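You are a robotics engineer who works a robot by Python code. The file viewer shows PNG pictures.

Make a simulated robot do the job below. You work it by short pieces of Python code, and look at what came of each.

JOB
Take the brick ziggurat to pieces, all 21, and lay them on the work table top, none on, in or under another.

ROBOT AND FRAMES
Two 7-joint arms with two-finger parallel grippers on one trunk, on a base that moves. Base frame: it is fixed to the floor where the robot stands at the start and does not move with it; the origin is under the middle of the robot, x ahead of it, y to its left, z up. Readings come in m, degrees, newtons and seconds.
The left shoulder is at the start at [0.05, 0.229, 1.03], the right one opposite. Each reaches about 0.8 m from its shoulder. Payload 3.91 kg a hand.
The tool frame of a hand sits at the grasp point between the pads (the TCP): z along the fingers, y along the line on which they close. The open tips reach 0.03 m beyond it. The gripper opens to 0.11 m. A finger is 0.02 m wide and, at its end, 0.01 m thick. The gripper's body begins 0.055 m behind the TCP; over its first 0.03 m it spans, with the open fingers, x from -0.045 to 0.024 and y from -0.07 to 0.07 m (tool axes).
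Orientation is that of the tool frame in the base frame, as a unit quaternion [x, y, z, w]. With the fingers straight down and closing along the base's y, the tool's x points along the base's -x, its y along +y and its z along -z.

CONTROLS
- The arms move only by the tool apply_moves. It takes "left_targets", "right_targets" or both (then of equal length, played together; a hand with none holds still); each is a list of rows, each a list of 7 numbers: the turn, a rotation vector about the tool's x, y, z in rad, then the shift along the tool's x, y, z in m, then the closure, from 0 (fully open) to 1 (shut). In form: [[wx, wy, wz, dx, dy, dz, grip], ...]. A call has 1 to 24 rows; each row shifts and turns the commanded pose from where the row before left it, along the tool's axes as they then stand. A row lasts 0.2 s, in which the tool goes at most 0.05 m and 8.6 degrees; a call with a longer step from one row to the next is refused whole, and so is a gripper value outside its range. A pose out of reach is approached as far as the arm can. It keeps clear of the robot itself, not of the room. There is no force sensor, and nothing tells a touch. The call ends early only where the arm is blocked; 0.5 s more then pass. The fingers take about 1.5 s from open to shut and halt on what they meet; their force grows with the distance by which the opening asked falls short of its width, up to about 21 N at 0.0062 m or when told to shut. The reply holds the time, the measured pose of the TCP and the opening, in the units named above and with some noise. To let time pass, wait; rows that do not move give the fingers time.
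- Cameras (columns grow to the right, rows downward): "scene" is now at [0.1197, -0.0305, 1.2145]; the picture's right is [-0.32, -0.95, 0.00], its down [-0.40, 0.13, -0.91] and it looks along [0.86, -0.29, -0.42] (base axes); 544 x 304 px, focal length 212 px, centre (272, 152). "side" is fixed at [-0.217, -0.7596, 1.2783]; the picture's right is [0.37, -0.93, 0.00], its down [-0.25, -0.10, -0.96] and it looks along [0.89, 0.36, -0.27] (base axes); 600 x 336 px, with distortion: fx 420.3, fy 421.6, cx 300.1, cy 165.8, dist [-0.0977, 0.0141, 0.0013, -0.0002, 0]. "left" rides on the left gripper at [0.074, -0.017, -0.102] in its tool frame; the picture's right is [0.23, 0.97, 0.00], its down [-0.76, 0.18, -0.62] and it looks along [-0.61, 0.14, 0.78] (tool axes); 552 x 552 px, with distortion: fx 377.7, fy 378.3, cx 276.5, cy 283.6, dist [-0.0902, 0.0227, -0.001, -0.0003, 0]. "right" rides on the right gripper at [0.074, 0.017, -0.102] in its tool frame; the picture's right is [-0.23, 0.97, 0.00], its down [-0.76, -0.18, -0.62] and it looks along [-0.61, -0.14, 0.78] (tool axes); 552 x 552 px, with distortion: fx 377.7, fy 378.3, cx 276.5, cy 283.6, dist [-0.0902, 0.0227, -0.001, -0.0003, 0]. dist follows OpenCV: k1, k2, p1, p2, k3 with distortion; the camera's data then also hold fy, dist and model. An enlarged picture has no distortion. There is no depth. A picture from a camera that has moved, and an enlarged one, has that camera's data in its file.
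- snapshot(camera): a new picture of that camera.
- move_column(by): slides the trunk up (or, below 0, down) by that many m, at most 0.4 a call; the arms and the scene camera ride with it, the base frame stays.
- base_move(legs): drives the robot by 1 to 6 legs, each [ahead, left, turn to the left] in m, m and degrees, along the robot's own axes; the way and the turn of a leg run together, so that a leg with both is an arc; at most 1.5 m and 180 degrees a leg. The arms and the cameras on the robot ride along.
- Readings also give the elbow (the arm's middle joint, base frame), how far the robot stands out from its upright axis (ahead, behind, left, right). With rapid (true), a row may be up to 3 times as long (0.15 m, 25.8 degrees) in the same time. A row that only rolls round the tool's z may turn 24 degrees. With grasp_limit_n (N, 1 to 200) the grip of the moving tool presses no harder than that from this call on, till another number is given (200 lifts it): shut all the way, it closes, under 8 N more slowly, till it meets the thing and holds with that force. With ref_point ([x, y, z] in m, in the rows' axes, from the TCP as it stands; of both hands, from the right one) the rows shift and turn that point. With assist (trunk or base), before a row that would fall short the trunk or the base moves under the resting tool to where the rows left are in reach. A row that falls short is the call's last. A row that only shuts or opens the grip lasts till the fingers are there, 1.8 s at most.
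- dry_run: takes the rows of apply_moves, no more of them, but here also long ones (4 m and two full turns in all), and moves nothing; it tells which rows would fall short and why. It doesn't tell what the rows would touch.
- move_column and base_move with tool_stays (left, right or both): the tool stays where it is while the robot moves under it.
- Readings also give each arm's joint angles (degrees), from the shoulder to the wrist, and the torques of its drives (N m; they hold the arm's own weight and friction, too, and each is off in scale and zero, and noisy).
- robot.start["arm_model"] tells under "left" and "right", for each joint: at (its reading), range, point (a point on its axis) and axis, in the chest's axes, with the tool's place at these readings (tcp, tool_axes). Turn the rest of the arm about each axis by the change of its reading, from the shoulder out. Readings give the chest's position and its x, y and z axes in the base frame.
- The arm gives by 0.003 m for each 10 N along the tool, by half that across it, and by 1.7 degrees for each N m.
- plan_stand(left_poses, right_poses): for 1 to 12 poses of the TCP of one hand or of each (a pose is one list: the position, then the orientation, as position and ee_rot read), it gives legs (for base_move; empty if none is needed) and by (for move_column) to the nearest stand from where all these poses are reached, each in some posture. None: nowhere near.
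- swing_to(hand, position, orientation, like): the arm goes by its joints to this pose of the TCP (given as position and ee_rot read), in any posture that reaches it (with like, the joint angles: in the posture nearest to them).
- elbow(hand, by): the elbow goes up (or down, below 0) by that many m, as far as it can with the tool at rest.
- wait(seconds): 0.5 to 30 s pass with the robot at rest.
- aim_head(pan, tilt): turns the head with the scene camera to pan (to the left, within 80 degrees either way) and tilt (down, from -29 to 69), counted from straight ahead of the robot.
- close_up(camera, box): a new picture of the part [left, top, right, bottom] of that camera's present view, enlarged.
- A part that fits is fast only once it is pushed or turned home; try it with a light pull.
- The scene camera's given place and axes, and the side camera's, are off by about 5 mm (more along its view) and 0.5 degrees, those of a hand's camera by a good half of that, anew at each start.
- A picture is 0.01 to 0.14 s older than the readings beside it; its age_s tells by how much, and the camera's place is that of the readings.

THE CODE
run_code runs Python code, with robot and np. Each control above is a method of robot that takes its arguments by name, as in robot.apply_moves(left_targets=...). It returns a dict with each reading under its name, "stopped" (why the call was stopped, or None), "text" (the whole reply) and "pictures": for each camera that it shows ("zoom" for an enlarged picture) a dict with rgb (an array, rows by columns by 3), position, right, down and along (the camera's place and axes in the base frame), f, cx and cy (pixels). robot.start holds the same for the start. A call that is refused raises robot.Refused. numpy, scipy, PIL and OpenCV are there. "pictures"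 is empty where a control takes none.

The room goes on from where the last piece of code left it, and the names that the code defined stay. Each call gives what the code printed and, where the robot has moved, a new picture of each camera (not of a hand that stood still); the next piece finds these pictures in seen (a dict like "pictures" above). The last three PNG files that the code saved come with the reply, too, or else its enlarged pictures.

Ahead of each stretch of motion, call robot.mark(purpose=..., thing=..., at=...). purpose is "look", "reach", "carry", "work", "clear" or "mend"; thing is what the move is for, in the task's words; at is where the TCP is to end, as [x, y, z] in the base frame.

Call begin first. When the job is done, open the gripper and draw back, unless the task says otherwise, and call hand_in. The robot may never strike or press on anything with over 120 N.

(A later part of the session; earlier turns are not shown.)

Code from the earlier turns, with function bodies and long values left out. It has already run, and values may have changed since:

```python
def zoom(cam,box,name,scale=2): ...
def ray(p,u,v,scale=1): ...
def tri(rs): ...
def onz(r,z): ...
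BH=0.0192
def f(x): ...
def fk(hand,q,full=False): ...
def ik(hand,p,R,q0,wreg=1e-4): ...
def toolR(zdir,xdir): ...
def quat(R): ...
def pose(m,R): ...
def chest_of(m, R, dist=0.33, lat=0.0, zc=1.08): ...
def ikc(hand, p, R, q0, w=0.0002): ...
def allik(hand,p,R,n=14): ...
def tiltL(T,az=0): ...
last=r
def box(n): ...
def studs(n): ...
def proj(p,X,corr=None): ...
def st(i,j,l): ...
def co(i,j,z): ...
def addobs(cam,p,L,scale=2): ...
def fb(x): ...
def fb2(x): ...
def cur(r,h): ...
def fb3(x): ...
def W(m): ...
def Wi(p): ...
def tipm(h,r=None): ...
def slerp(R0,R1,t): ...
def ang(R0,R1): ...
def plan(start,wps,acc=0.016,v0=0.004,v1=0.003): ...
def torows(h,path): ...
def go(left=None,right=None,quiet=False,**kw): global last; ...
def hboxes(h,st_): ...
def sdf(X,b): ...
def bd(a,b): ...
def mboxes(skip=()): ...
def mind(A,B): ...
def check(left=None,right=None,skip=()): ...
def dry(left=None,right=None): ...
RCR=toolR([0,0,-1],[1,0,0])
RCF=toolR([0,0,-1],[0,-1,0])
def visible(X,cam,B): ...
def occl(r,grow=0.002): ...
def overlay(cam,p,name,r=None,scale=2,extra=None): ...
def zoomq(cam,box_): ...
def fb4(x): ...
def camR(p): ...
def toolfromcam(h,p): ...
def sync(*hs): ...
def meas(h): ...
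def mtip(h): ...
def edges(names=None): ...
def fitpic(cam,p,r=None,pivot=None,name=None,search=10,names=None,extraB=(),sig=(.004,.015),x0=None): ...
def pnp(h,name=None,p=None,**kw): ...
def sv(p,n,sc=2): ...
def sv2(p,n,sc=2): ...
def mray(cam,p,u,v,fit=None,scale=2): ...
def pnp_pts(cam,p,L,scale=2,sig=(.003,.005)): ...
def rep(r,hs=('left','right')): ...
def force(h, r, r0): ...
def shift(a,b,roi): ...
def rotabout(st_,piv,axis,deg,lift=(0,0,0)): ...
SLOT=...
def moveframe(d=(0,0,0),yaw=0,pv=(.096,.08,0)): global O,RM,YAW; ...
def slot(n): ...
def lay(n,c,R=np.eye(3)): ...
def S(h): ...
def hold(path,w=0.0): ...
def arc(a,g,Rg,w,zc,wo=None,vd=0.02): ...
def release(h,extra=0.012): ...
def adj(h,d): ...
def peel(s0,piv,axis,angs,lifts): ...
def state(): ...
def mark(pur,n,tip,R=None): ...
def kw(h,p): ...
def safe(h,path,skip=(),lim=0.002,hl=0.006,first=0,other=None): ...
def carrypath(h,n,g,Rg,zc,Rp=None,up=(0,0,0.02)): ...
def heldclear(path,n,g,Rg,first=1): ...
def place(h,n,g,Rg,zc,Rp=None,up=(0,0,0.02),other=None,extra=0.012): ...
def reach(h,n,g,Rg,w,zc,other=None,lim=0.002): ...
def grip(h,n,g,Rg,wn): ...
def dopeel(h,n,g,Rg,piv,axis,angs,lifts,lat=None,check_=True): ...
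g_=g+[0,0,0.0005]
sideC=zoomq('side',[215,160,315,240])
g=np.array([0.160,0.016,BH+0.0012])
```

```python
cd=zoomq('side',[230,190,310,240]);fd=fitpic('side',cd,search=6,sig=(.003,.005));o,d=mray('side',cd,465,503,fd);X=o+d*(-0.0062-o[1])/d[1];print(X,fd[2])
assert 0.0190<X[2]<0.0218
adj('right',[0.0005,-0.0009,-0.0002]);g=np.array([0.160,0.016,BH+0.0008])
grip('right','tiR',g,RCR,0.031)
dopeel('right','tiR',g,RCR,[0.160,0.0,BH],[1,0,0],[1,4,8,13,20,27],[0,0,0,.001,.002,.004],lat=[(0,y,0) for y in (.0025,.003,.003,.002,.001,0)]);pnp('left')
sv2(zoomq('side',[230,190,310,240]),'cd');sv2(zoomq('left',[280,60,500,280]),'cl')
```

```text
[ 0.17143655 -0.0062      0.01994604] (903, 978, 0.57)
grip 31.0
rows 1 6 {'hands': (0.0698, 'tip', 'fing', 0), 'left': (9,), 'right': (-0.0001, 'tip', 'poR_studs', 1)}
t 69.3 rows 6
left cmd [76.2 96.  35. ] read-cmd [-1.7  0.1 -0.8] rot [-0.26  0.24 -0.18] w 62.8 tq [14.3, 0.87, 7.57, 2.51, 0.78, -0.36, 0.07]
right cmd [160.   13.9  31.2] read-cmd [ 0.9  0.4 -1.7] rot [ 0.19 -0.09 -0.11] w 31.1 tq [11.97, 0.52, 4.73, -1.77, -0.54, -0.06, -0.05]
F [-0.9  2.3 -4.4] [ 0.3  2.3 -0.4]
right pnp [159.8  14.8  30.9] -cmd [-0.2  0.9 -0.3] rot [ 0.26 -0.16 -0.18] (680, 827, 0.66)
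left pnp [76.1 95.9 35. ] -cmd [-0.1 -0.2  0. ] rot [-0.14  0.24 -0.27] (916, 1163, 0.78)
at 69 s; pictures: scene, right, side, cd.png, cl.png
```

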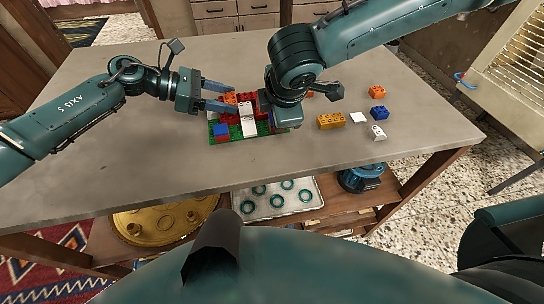

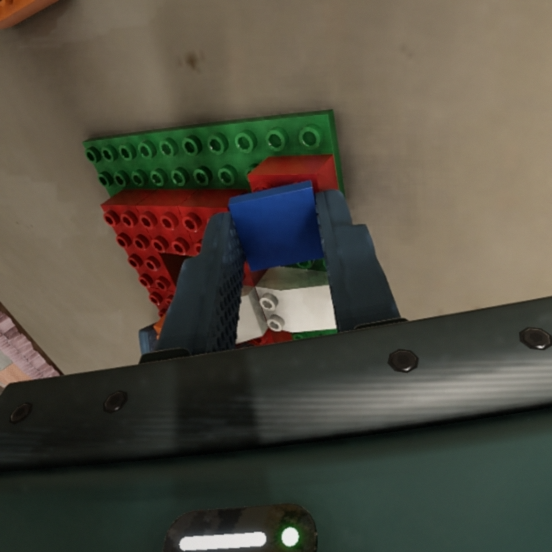

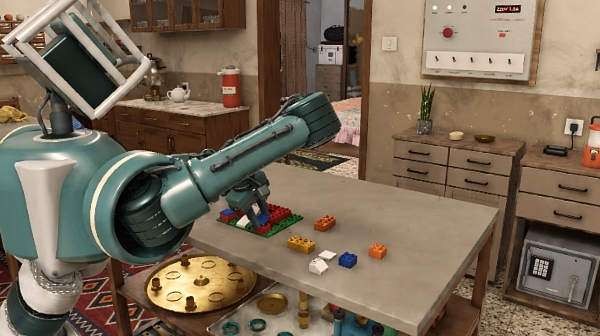

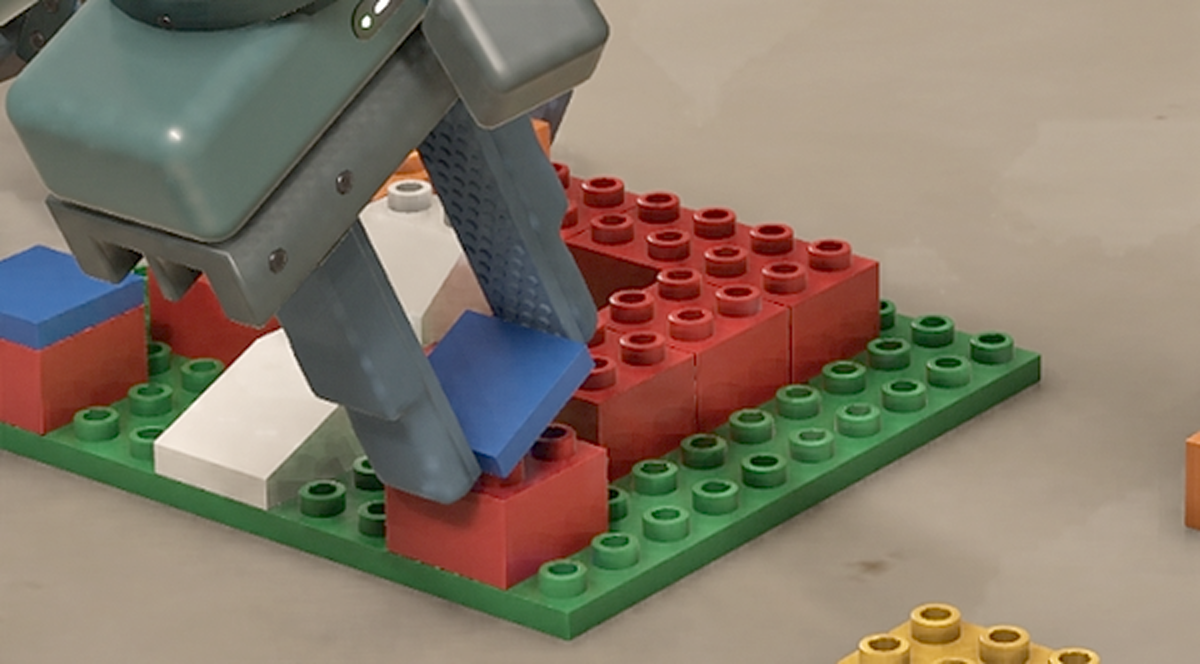

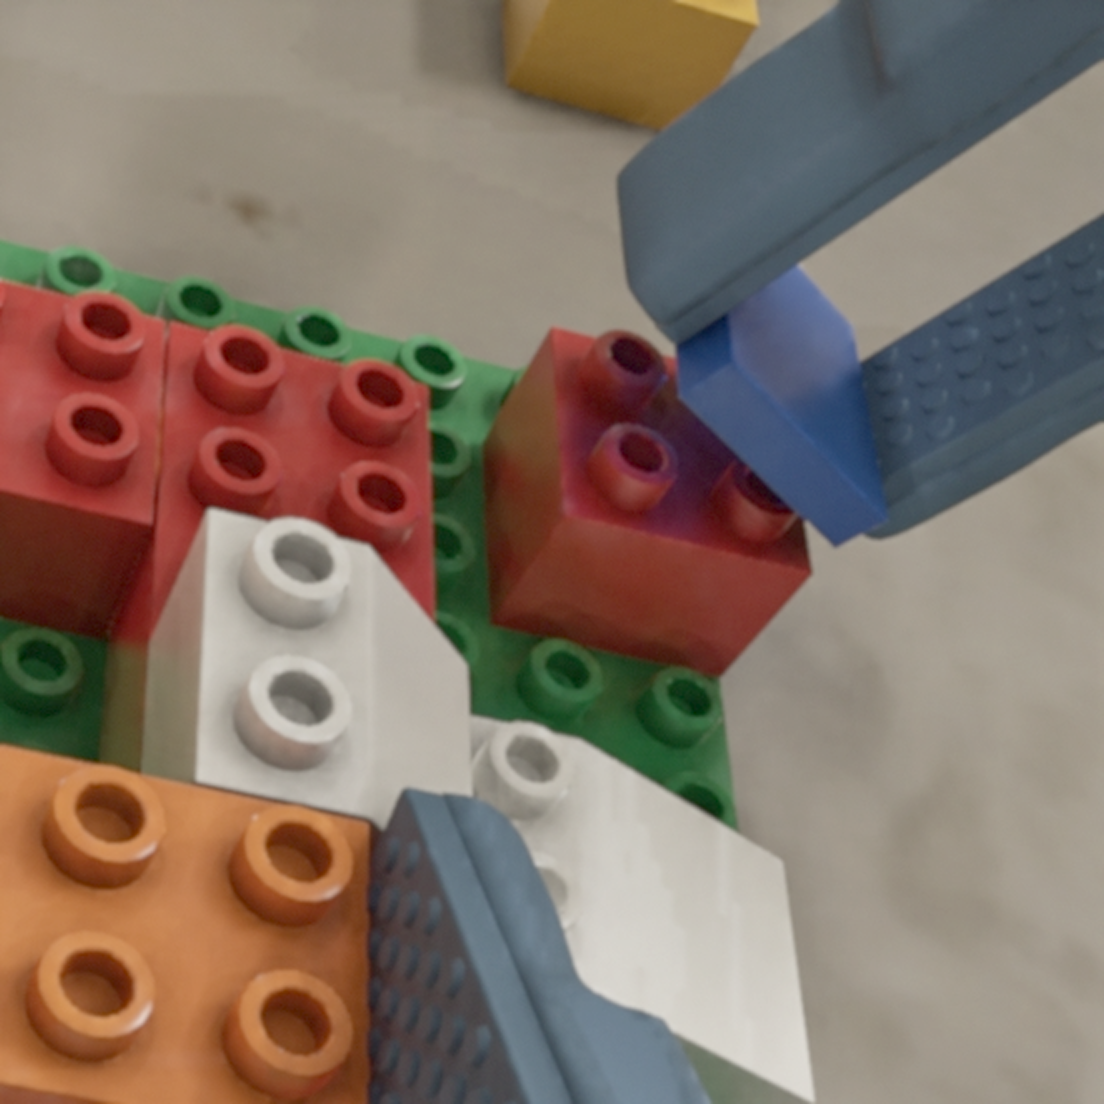

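```python
def fix(h,res,k=0.7,lim=0.0035):
    d=res[0]-tipm(h)[0];assert np.abs(d).max()<lim,d;adj(h,k*d)
place('right','tiR',g,RCR,0.04,up=(0.008,-0.004,0.015))
g=np.array([0.161,0.016,0.008])
fix('right',reach('right','poR',g,RCR,0.038,0.05,lim=0.0015))
grip('right','poR',g,RCR,0.030)
dopeel('right','poR',g,RCR,[0.160,0.0,0],[1,0,0],[3,9,16,23,29],[0,.001,.002,.003,.005]);pnp('left')
sv2(zoomq('side',[230,190,310,240]),'cd');sv2(zoomq('left',[280,60,500,280]),'cl')
```

```text
rows 1 6 {'hands': (9,), 'left': (9,), 'right': (0.0016, 'tip', 'table', 5)}
held (0.0202, 'tiR', 'poR_studs', 1)
t 71.1 rows 7
left cmd [76.2 96.  35. ] read-cmd [-1.9  0.6 -0.7] rot [-0.29 -0.02  0.07] w 62.8 tq [14.47, 0.42, 6.68, 2.68, 0.71, -0.36, 0.03]
right cmd [276.8 -55.   -4.8] read-cmd [-0.3 -0.1 -2.4] rot [0.23 0.11 0.06] w 31.1 tq [10.65, -1.48, 4.61, -1.15, -0.11, 0.08, -0.07]
rows 1 8 {'hands': (0.0605, 'tip', 'body', 7), 'left': (9,), 'right': (0.003, 'tip', 'poR', 6)}
t 73.7 rows 8
left cmd [76.2 96.  35. ] read-cmd [-1.9  0.6 -0.7] rot [-0.29 -0.02  0.07] w 62.8 tq [14.38, 0.44, 6.95, 2.77, 0.84, -0.41, 0.14]
right cmd [161.  16.   8.] read-cmd [-0.5 -0.9 -1.1] rot [ 0.02 -0.16  0.06] w 37.7 tq [13.76, 0.55, 5.11, -1.48, -0.1, 0.1, -0.05]
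right pnp [161.6  14.8   7.9] -cmd [ 0.6 -1.2 -0.1] rot [ 0.01 -0.17  0.1 ] (670, 723, 0.61)
grip 30.2
rows 1 5 {'hands': (0.0629, 'tip', 'body', 0), 'left': (9,), 'right': (0.0046, 'tip', 'plate_studs', 0)}
t 75.9 rows 5
left cmd [76.2 96.  35. ] read-cmd [-1.8  0.3 -0.7] rot [-0.29 -0.02  0.07] w 62.8 tq [14.61, 1.22, 7.17, 2.6, 0.57, -0.48, 0.16]
right cmd [161.   10.1  19.8] read-cmd [-0.1  0.1  0. ] rot [0.05 0.08 0.11] w 30.2 tq [11.41, 0.37, 4.33, -2.03, -0.38, -0.02, -0.15]
F [-2.   4.3 -7.4] [-1.4  1.  -0.1]
right pnp [160.5  11.6  21.2] -cmd [-0.5  1.5  1.4] rot [ 0.28 -0.17 -0.26] (687, 852, 0.62)
left pnp [76.3 96.1 34.9] -cmd [ 0.   0.  -0.1] rot [-0.46  0.2  -0.07] (879, 1145, 0.74)
at 76 s; pictures: scene, right, side, cd.png, cl.png
```

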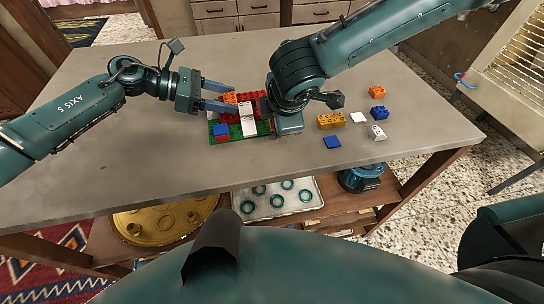

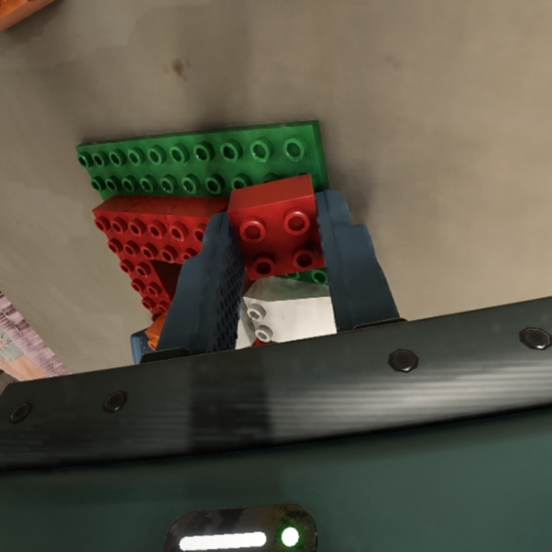

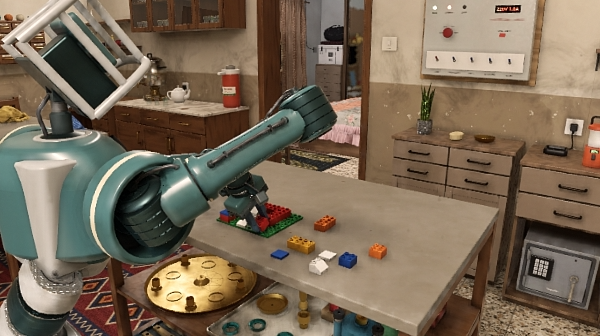

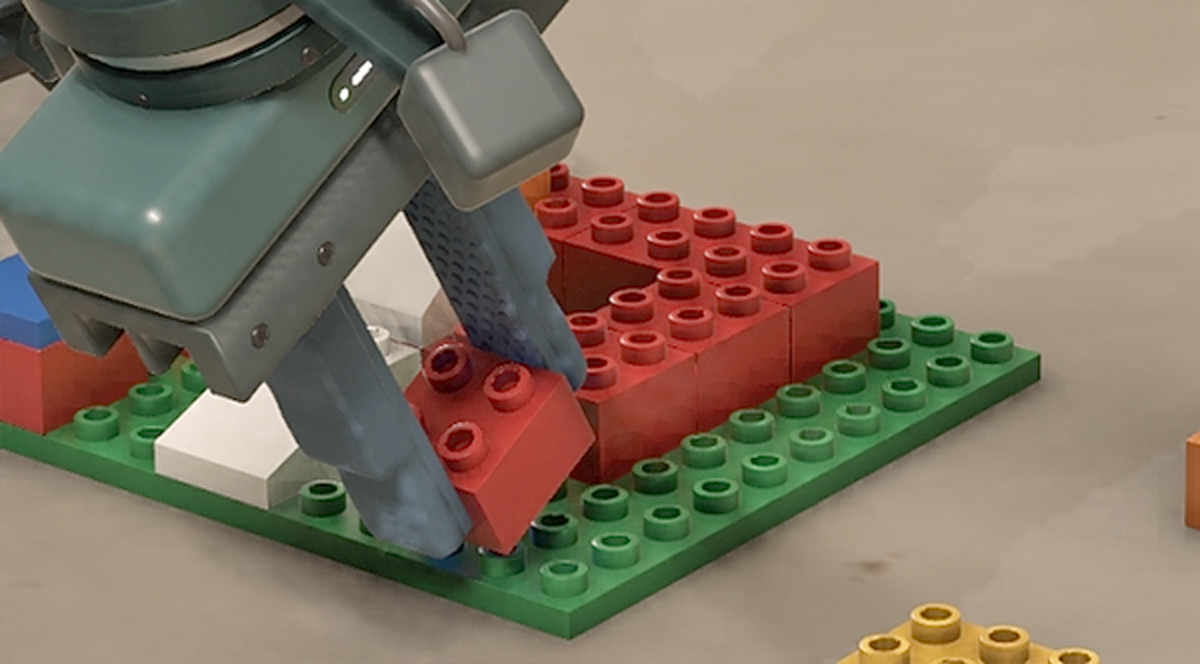

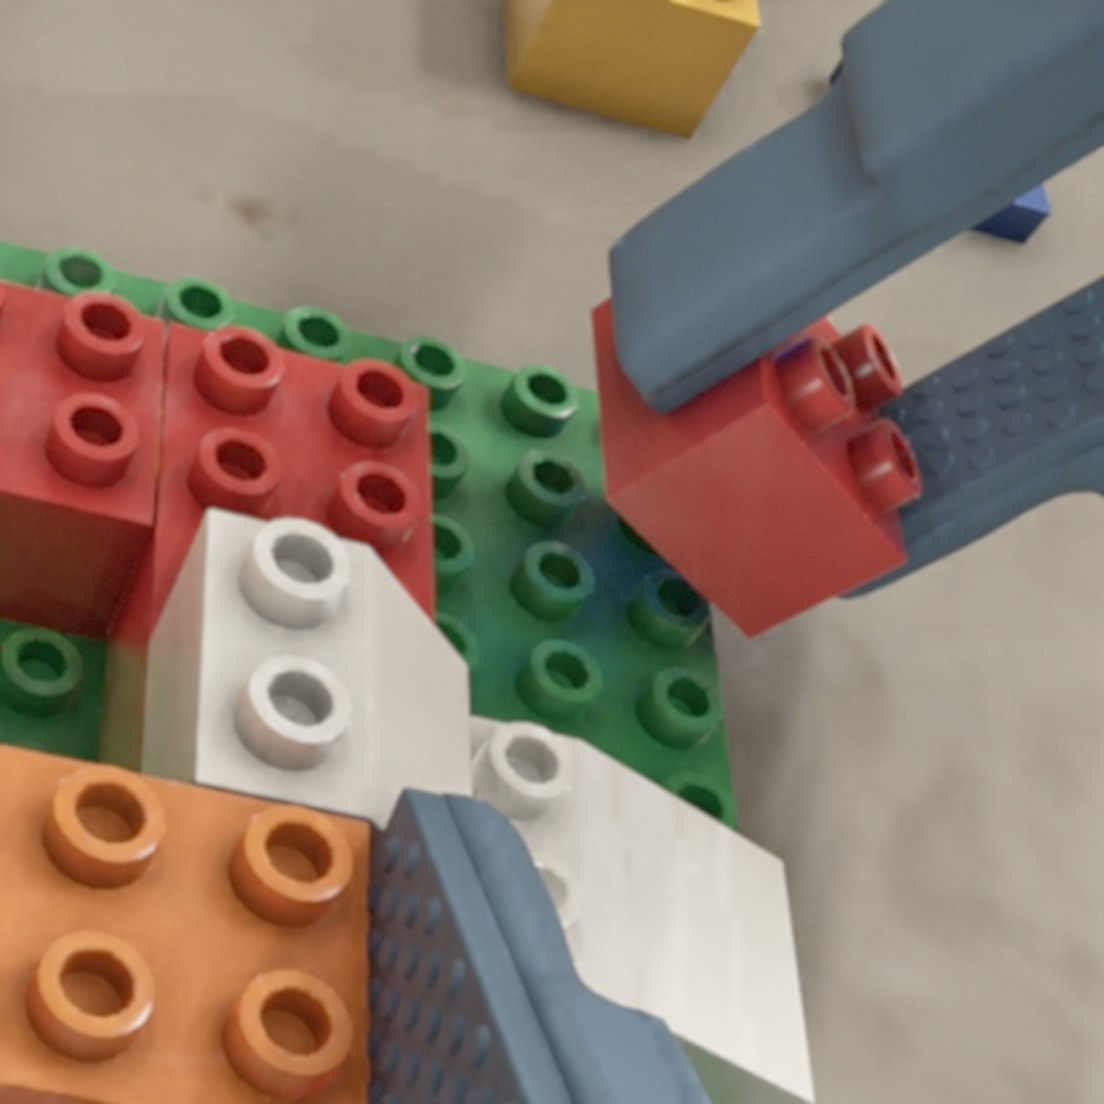

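```python
adj('right',[0,0.0005,0.0005])
place('right','poR',g,RCR,0.05,up=(0.008,-0.004,0.025))
g=np.array([0.096,0.028,0.0095])
res=reach('right','slF',g,RCF,0.044,0.055)
```

```text
rows 1 7 {'hands': (9,), 'left': (9,), 'right': (0.0088, 'tip', 'table', 6)}
held (0.023, 'poR', 'slR', 6)
t 77.9 rows 8
left cmd [76.2 96.  35. ] read-cmd [-1.9  0.6 -0.7] rot [-0.29 -0.02  0.07] w 62.8 tq [14.53, 0.01, 7.28, 3.08, 0.67, -0.4, 0.08]
right cmd [332.8 -55.3   2.4] read-cmd [ 1.2  0.2 -0.9] rot [0.   0.   0.06] w 30.2 tq [9.55, -2.35, 4.8, -0.95, -0.11, 0.06, -0.1]
rows 1 16 {'hands': (0.0107, 'fing', 'fing', 14), 'left': (9,), 'right': (0.0051, 'tip', 'poR', 0)}
t 82.1 rows 16
left cmd [76.2 96.  35. ] read-cmd [-1.9  0.5 -0.7] rot [-0.29 -0.02  0.07] w 62.8 tq [13.32, 0.85, 7.42, 2.46, 0.88, -0.49, 0.09]
right cmd [96.  28.   9.5] read-cmd [-0.6  0.5 -0.2] rot [-0.1  -0.13  0.13] w 43.4 tq [14.09, 1.9, 4.74, -2.23, -0.08, 0.15, -0.06]
right pnp [95.9 29.7  8.7] -cmd [-0.1  1.7 -0.8] rot [-0.03 -0.3   0.02] (576, 616, 0.58)
at 82 s; pictures: scene, right, side
```

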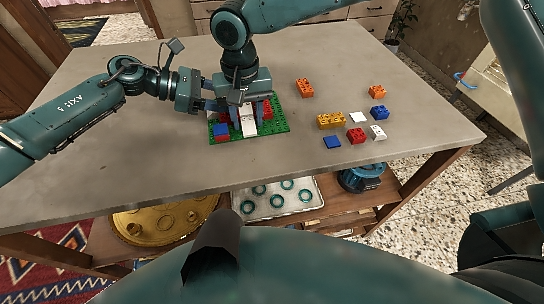

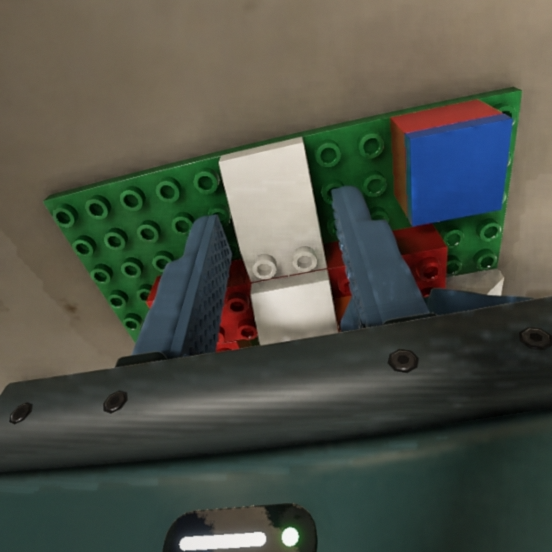

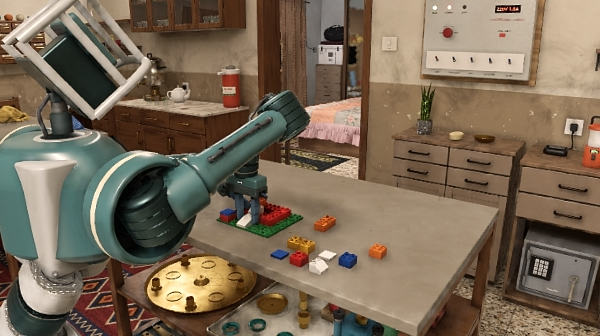

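```python
fix('right',res)
grip('right','slF',g,RCF,0.032)
dopeel('right','slF',g,RCF,[0.112,0.028,0],[0,1,0],[3,9,15,21,27],[0,.001,.002,.003,.005]);pnp('left')
sv2(zoomq('side',[215,160,315,240]),'cd');sv2(zoomq('left',[280,100,540,360]),'cl')
```

```text
grip 30.6
rows 1 5 {'hands': (0.0145, 'fing', 'fing', 0), 'left': (9,), 'right': (0.0041, 'tip', 'plate_studs', 3)}
t 84.3 rows 5
left cmd [76.2 96.  35. ] read-cmd [-2.1  0.6 -0.7] rot [-0.29 -0.02  0.07] w 62.8 tq [14.87, 0.65, 6.82, 2.9, 0.54, -0.47, 0.0]
right cmd [102.1  28.   20.7] read-cmd [-0.3 -0.9 -2.5] rot [ 0.18 -0.17 -0.08] w 30.6 tq [13.84, -0.41, 5.54, -1.68, 0.21, 0.31, -0.04]
F [-3.6 -1.4 -0.2] [0.4 0.7 0. ]
right pnp [102.2  27.9  20.5] -cmd [ 0.1 -0.1 -0.3] rot [ 0.24 -0.24  0.09] (530, 661, 0.57)
left pnp [76.4 96.1 34.7] -cmd [ 0.2  0.  -0.3] rot [-0.45  0.08  0.16] (822, 1057, 0.7)
at 84 s; pictures: scene, right, side, cd.png, cl.png
```

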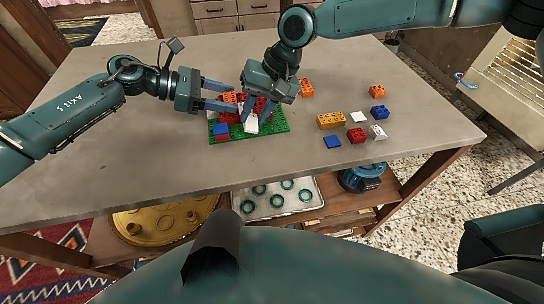

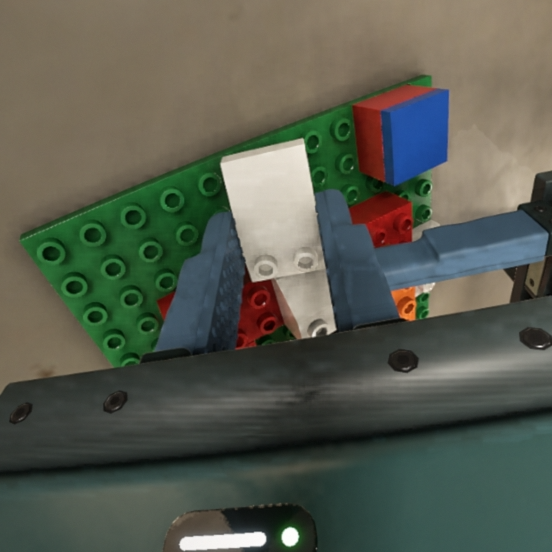

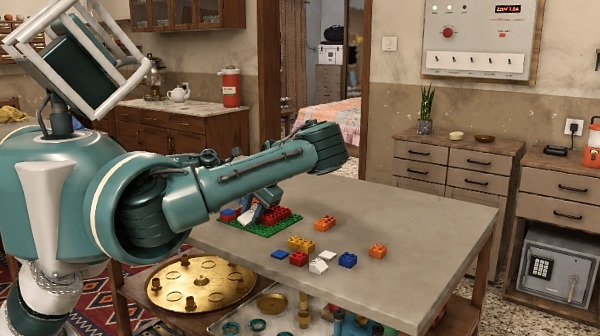

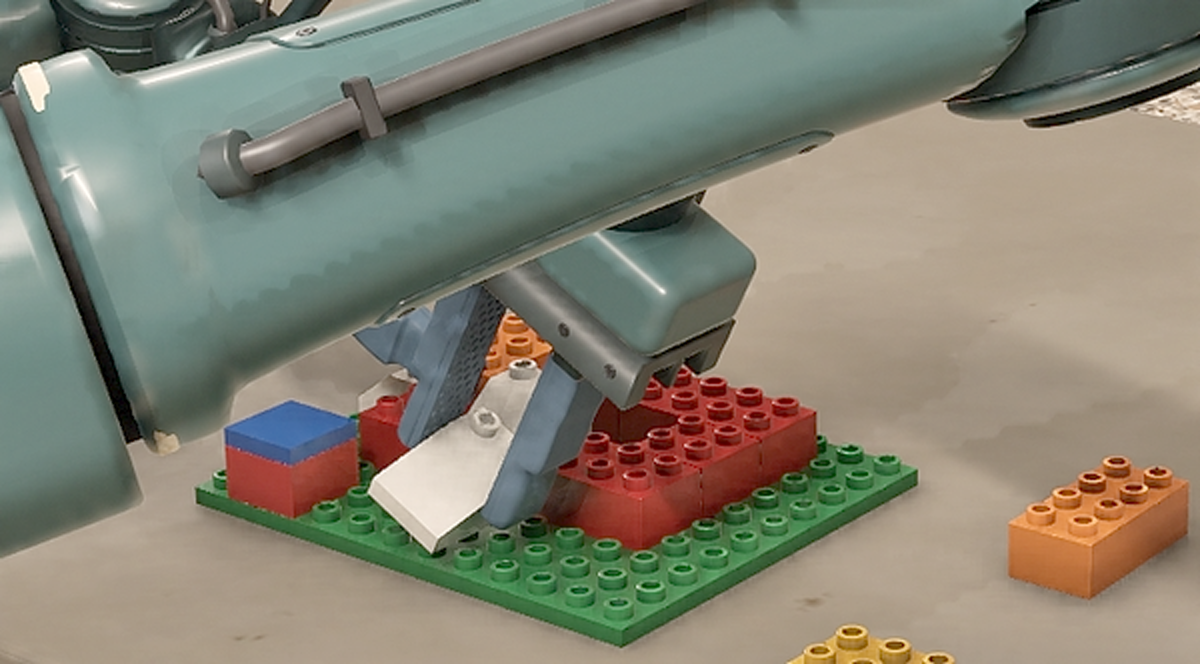

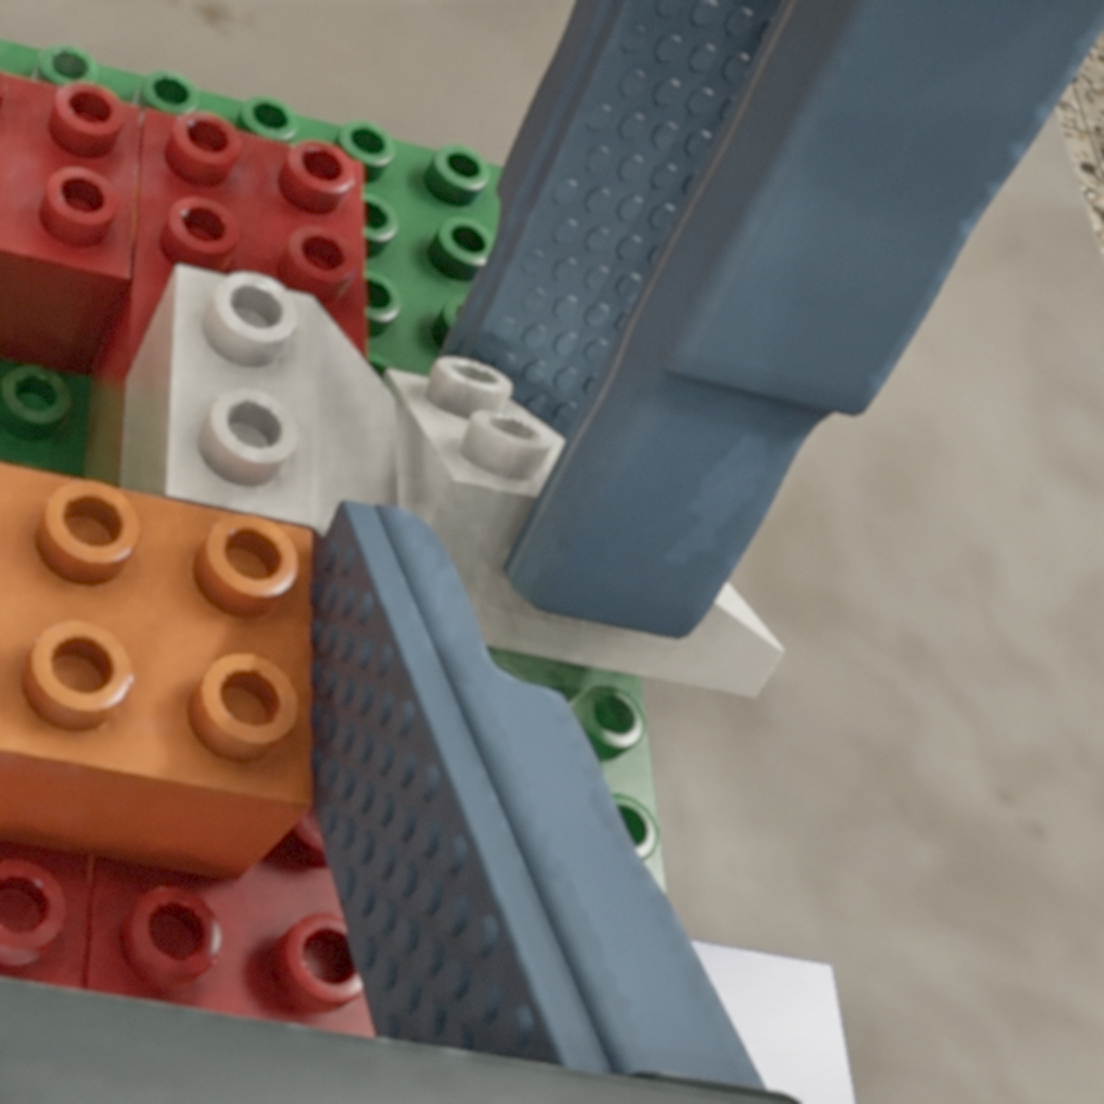

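```python
place('right','slF',g,RCF,0.06,up=(0.006,-0.003,0.035))
g=np.array([0.144,0.096,0.0095])
res=reach('right','rMR',g,RCF,0.044,0.055)
```

```text
rows 1 10 {'hands': (0.0267, 'tip', 'tip', 0), 'left': (9,), 'right': (0.0103, 'tip', 'table', 9)}
held (0.0035, 'slF', 'slU', 1)
t 86.9 rows 11
left cmd [76.2 96.  35. ] read-cmd [-1.9  0.6 -0.7] rot [-0.29 -0.02  0.07] w 62.8 tq [14.11, 0.11, 7.58, 2.43, 0.73, -0.25, -0.08]
right cmd [344.7  88.6   3.9] read-cmd [ 2.3 -2.3 -0.8] rot [ 0.01 -0.11  0.13] w 30.6 tq [13.88, -2.27, 5.26, -2.07, -0.02, 0.15, -0.08]
rows 1 10 {'hands': (0.0333, 'tip', 'fing', 8), 'left': (9,), 'right': (0.0051, 'tip', 'plate_studs', 9)}
t 89.9 rows 10
left cmd [76.2 96.  35. ] read-cmd [-1.9  0.5 -0.7] rot [-0.29 -0.02  0.07] w 62.8 tq [14.06, 0.58, 7.84, 2.89, 0.81, -0.41, 0.03]
right cmd [144.   96.    9.5] read-cmd [-0.9 -0.8 -2.3] rot [ 0.48 -0.17  0.  ] w 43.3 tq [15.21, 0.8, 4.67, -2.6, -0.07, 0.14, -0.11]
right pnp [143.3  96.6   8.9] -cmd [-0.7  0.6 -0.6] rot [ 0.22 -0.64  0.03] (706, 764, 0.63)
at 90 s; pictures: scene, right, side
```

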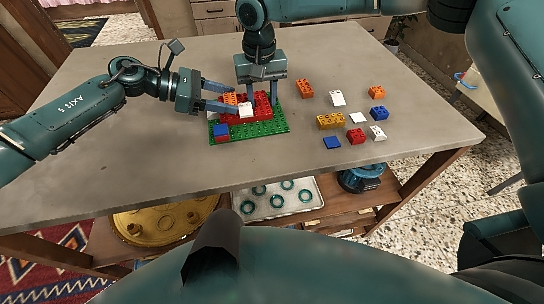

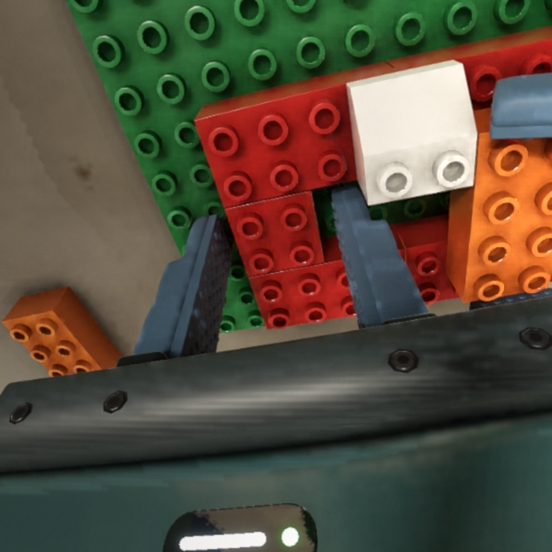

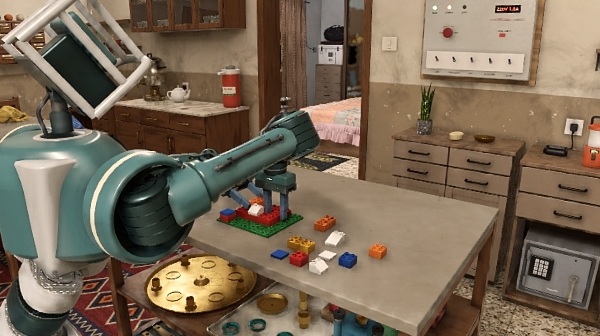

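```python
fix('right',res)
grip('right','rMR',g,RCF,0.032)
dopeel('right','rMR',g,RCF,[0.160,0.096,0],[0,1,0],[3,9,15,21,28],[0,.001,.002,.003,.005]);pnp('left')
sv2(zoomq('side',[215,160,315,240]),'cd');sv2(zoomq('left',[150,20,420,290]),'cl')
```

```text
grip 30.8
rows 1 5 {'hands': (0.0404, 'tip', 'fing', 0), 'left': (9,), 'right': (0.0041, 'tip', 'plate_studs', 3)}
t 92.4 rows 5
left cmd [76.2 96.  35. ] read-cmd [-2.   0.5 -0.7] rot [-0.29 -0.02  0.07] w 62.8 tq [15.06, 0.15, 6.68, 2.53, 0.59, -0.34, 0.09]
right cmd [150.3  96.   20.9] read-cmd [ 0.7 -0.3 -0.9] rot [ 0.19 -0.35 -0.1 ] w 30.8 tq [15.03, -0.22, 5.52, -1.46, 0.24, 0.25, 0.0]
F [-2.2 -1.1  0.2] [-0.4 -0.3  0.9]
right pnp [151.1  96.   21.5] -cmd [ 0.7 -0.   0.6] rot [ 0.28 -0.56 -0.04] (877, 1014, 0.63)
left pnp [76.1 95.9 35.3] -cmd [-0.2 -0.1  0.3] rot [-0.39  0.1  -0.29] (822, 1103, 0.75)
at 92 s; pictures: scene, right, side, cd.png, cl.png
```

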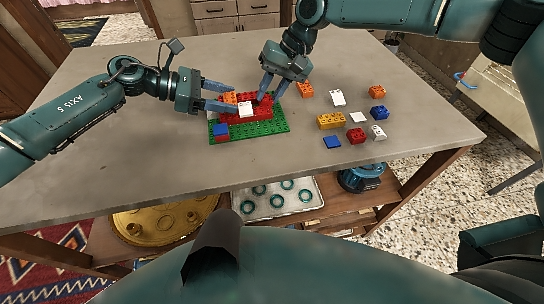

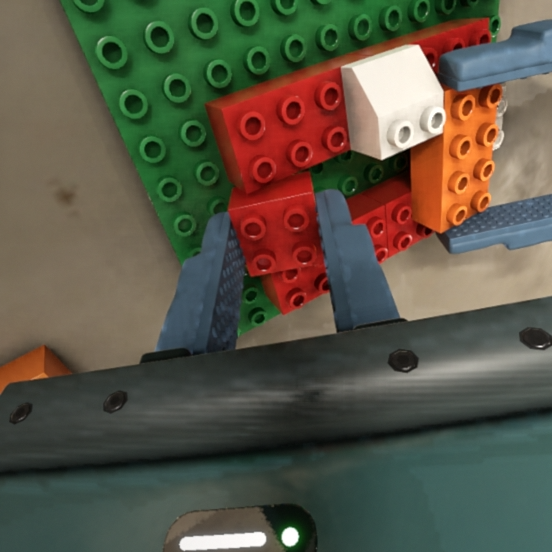

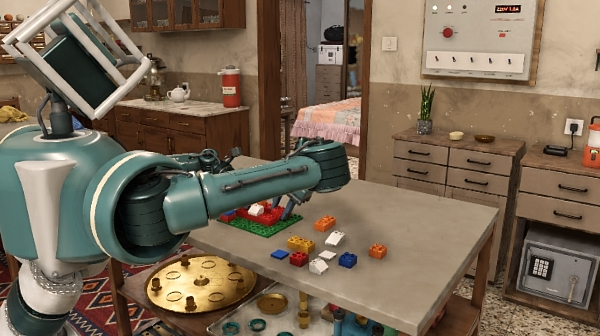

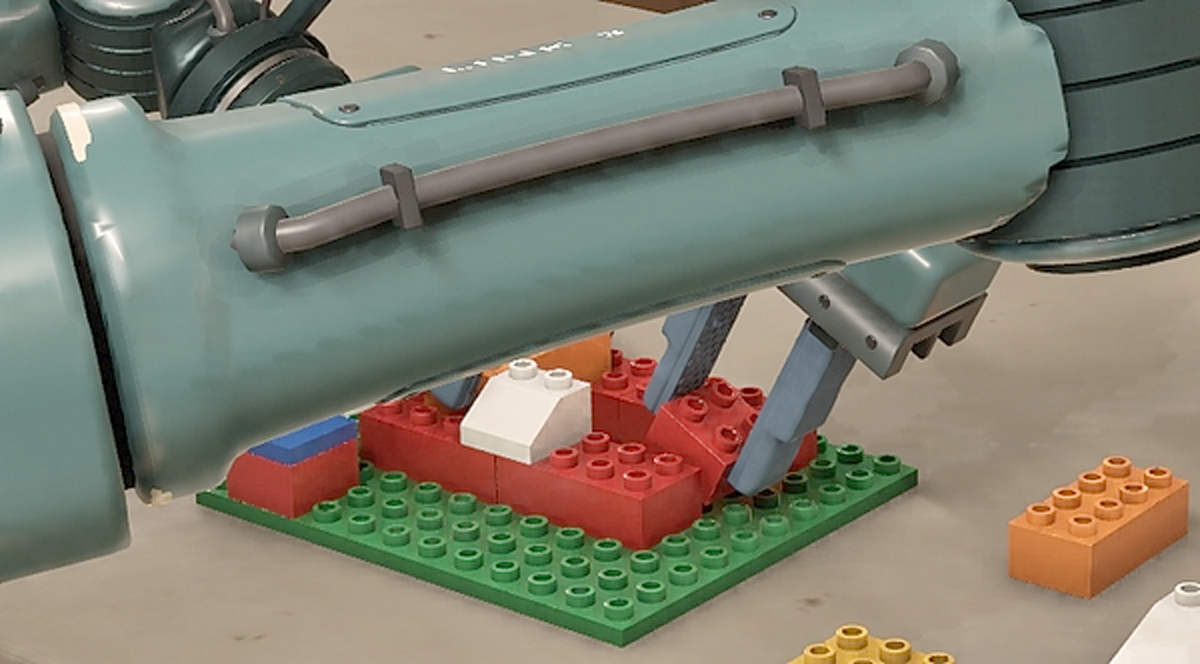

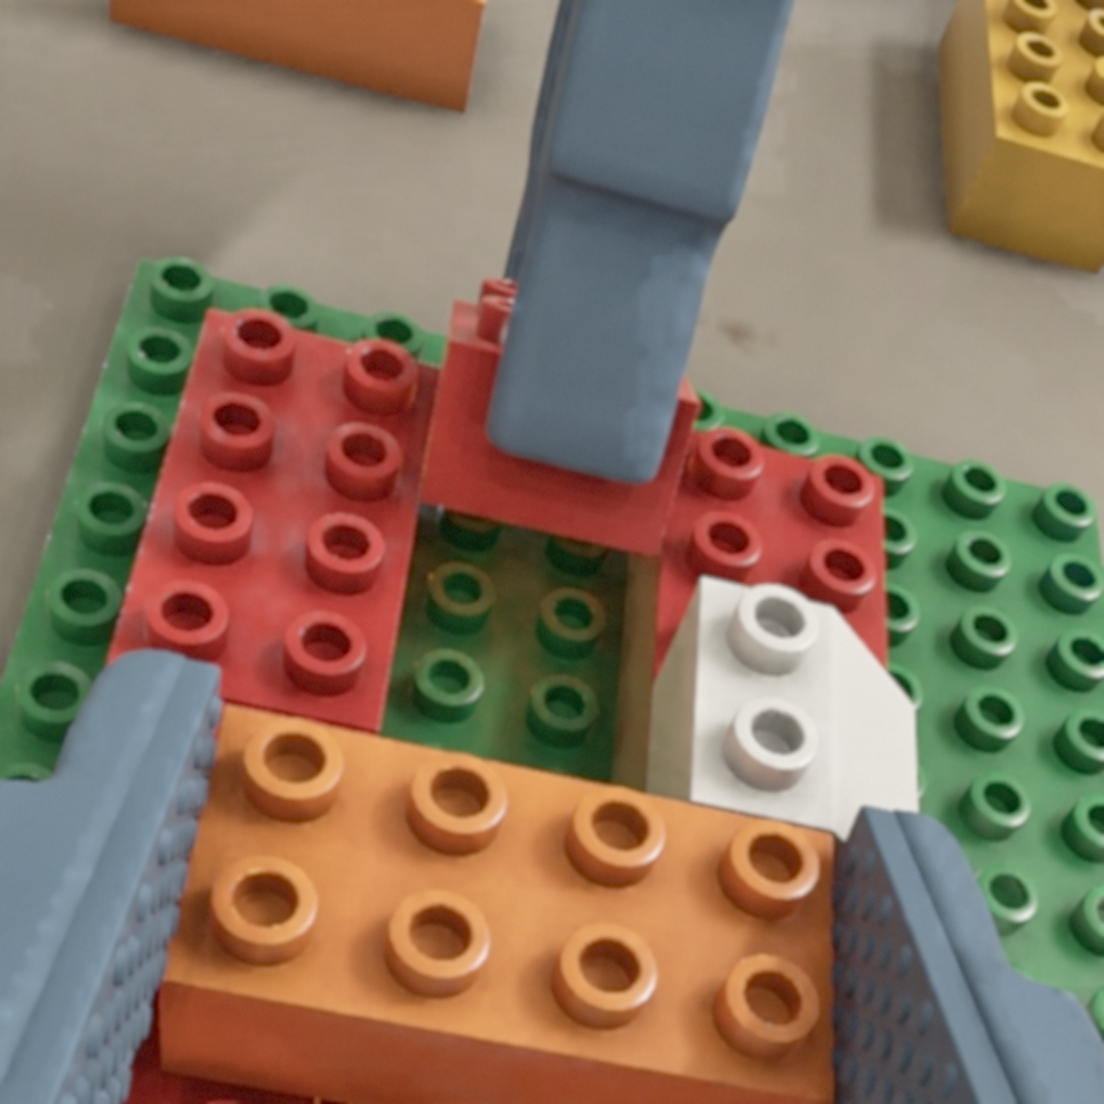

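```python
def place(h,n,g,Rg,zc,Rp=None,up=(0,0,0.02),other=None,extra=0.012,hc=0.002):
    path,Q=carrypath(h,n,g,Rg,zc,Rp,up);w=last[h+'_width']
    safe(h,[(p,R,w) for p,R,_ in path],lim=0.0005,first=1,other=other);assert heldclear(path,n,g,Rg)>hc
    mark('carry',n,path[-1][0],path[-1][1]);r=go(**{h:path},**(other or {}))
    assert r[h+'_width']>w-0.003,'piece lost'
    lay(n,slot(n),Q);a=release(h,extra);mark('clear',n,a[0],a[1]);go(**{h:[a]},quiet=True)
SLOT['rMR']=(.403,.092)
place('right','rMR',g,RCF,0.058,up=(0.012,0,0.032),hc=-0.0005)
g=np.array([0.099,0.064,BH+0.0014])
res=reach('right','slU',g,RCR,0.044,0.068)
cd=zoomq('side',[225,175,305,230]);sv2(cd,'cd');sv2(zoomq('left',[230,120,460,350]),'cl')
```

```text
rows 1 9 {'hands': (9,), 'left': (9,), 'right': (0.0103, 'tip', 'table', 8)}
held (0.0229, 'rMR', 'rFR_studs', 1)
t 94.9 rows 10
left cmd [76.2 96.  35. ] read-cmd [-1.9  0.6 -0.7] rot [-0.29 -0.02  0.07] w 62.8 tq [14.03, -0.15, 7.54, 2.42, 0.79, -0.33, -0.03]
right cmd [405.8  91.2   3.9] read-cmd [ 1.7 -2.2 -0.3] rot [ 0.27 -0.31  0.02] w 30.8 tq [13.07, -2.5, 5.38, -1.92, 0.1, 0.04, -0.11]
rows 1 16 {'hands': (0.0153, 'tip', 'tip', 14), 'left': (9,), 'right': (0.0054, 'tip', 'rMR', 0)}
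t 99.0 rows 16
left cmd [76.2 96.  35. ] read-cmd [-1.9  0.5 -0.7] rot [-0.29 -0.02  0.07] w 62.8 tq [14.35, -0.19, 7.03, 2.63, 0.79, -0.48, 0.05]
right cmd [99.  64.  20.6] read-cmd [ 0.4 -1.3  0.9] rot [ 0.27 -0.21 -0.1 ] w 43.4 tq [15.23, 1.05, 5.14, -1.71, -0.07, 0.03, -0.08]
right pnp [98.3 62.7 22.2] -cmd [-0.7 -1.3  1.6] rot [ 0.35 -0.27  0.02] (982, 1022, 0.63)
at 99 s; pictures: scene, right, side, cd.png, cl.png
```

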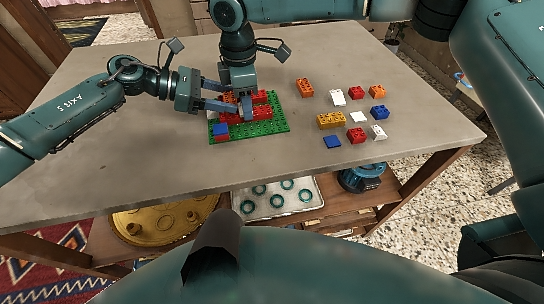

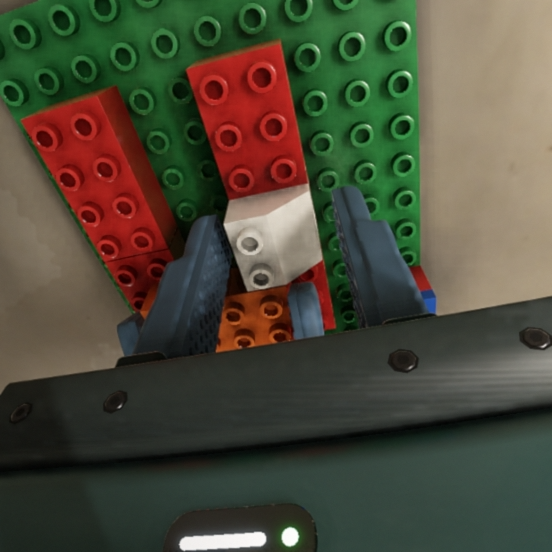

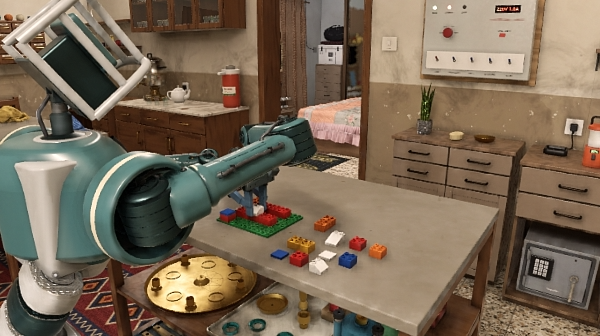

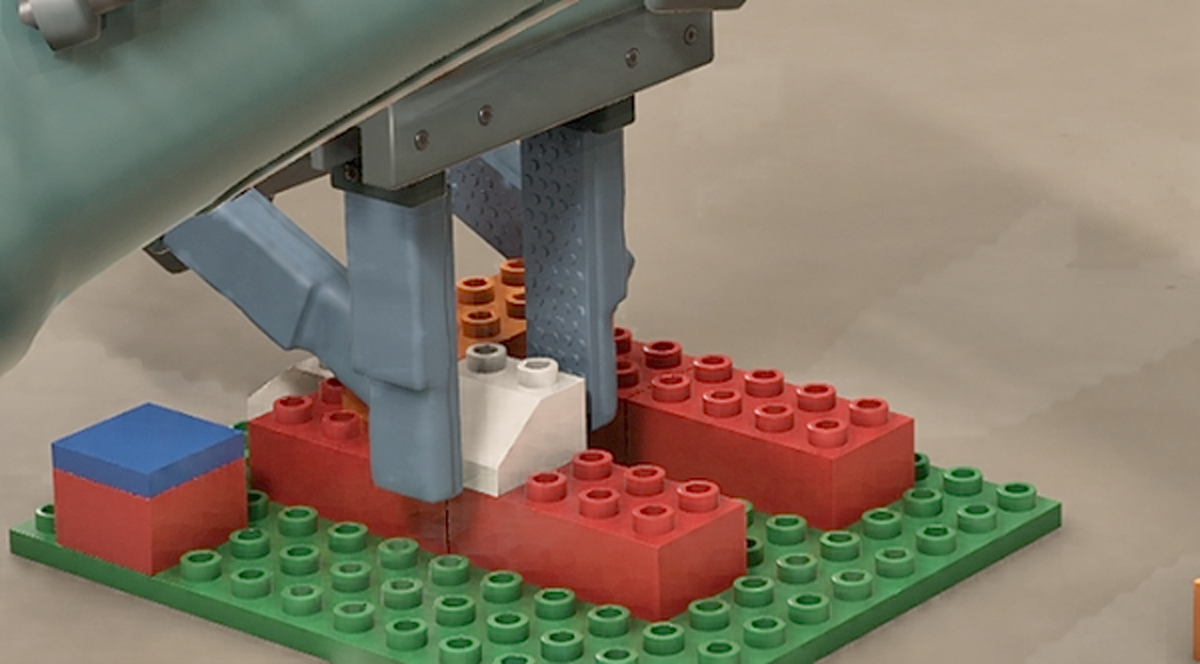

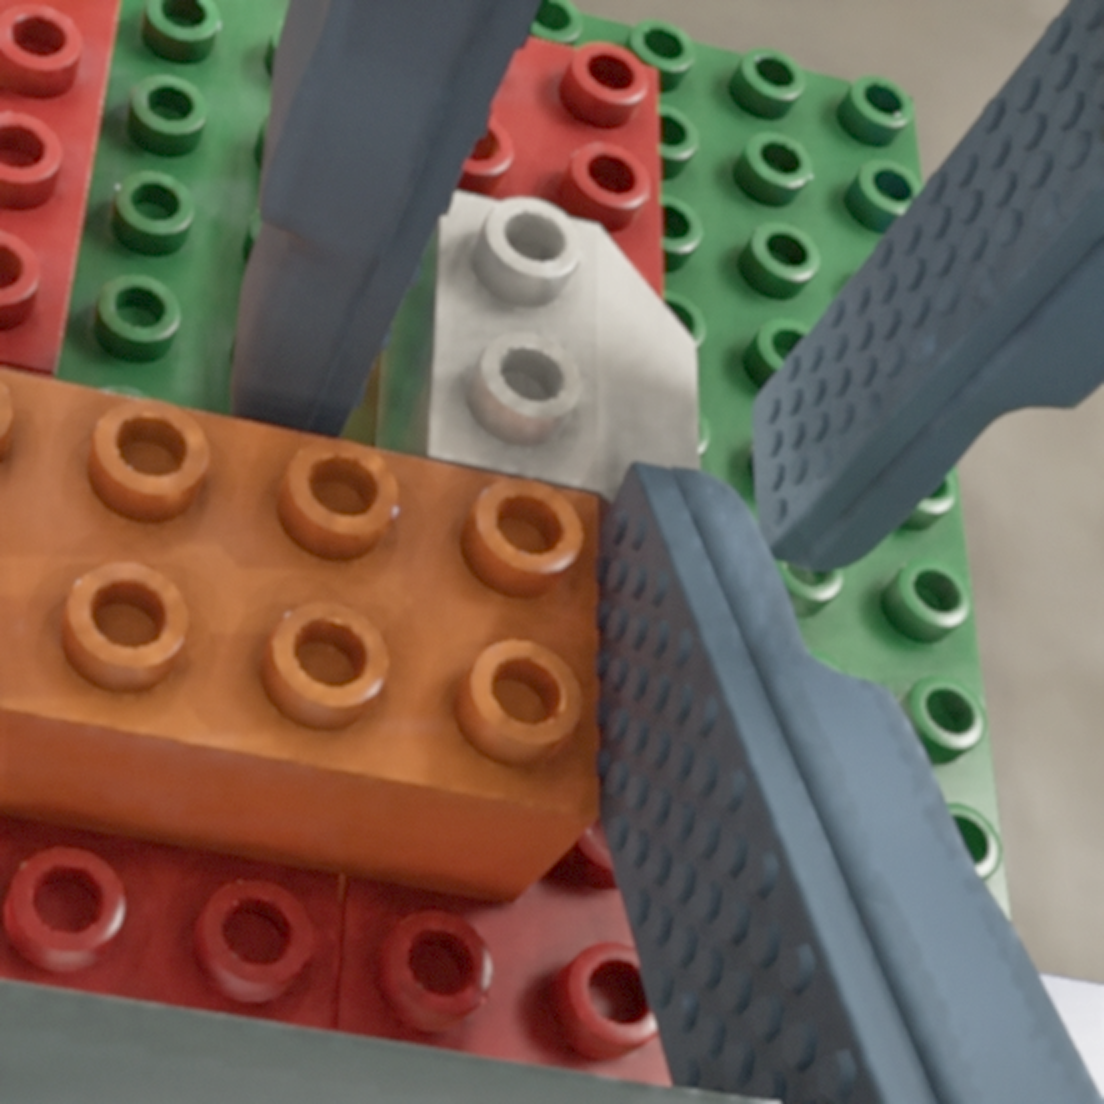

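```python
fix('right',res,k=0.9);g=np.array([0.0985,0.064,BH+0.0008])
grip('right','slU',g,RCR,0.033)
t_,_=pnp('right');assert 0.0191<t_[2]<0.0214
dopeel('right','slU',g,RCR,[0.096,0.048,BH],[1,0,0],[3,8,14,20,26],[0,.001,.002,.003,.005],lat=[(x,0,0) for x in (0,0,.0005,.001,.0015)]);pnp('left')
sv2(zoomq('side',[225,175,305,230]),'cd');sv2(zoomq('left',[230,120,460,350]),'cl')
```

```text
grip 31.1
right pnp [98.5 64.  20.4] -cmd [ 0.  -0.   0.4] rot [ 0.46 -0.23  0.11] (959, 1000, 0.6)
rows 1 5 {'hands': (0.011, 'tip', 'tip', 0), 'left': (9,), 'right': (0.0008, 'tip', 'rFL', 0)}
t 101.1 rows 5
left cmd [76.2 96.  35. ] read-cmd [-1.9  0.5 -0.7] rot [-0.29 -0.02  0.07] w 62.8 tq [14.36, 0.74, 7.39, 2.8, 0.85, -0.34, -0.04]
right cmd [100.   62.   31.9] read-cmd [ 1.3  0.2 -2.3] rot [ 0.06 -0.23 -0.12] w 31.0 tq [13.43, 1.38, 5.25, -2.14, -0.33, 0.07, -0.12]
F [-0.9  2.5 -0.7] [ 0.7 -0.3 -0.1]
right pnp [100.7  62.2  30.6] -cmd [ 0.7  0.2 -1.3] rot [ 0.26 -0.25 -0.16] (843, 975, 0.64)
left pnp [76.3 96.  35. ] -cmd [ 0.1 -0.  -0. ] rot [-0.55 -0.03  0.06] (687, 927, 0.69)
at 101 s; pictures: scene, right, side, cd.png, cl.png
```

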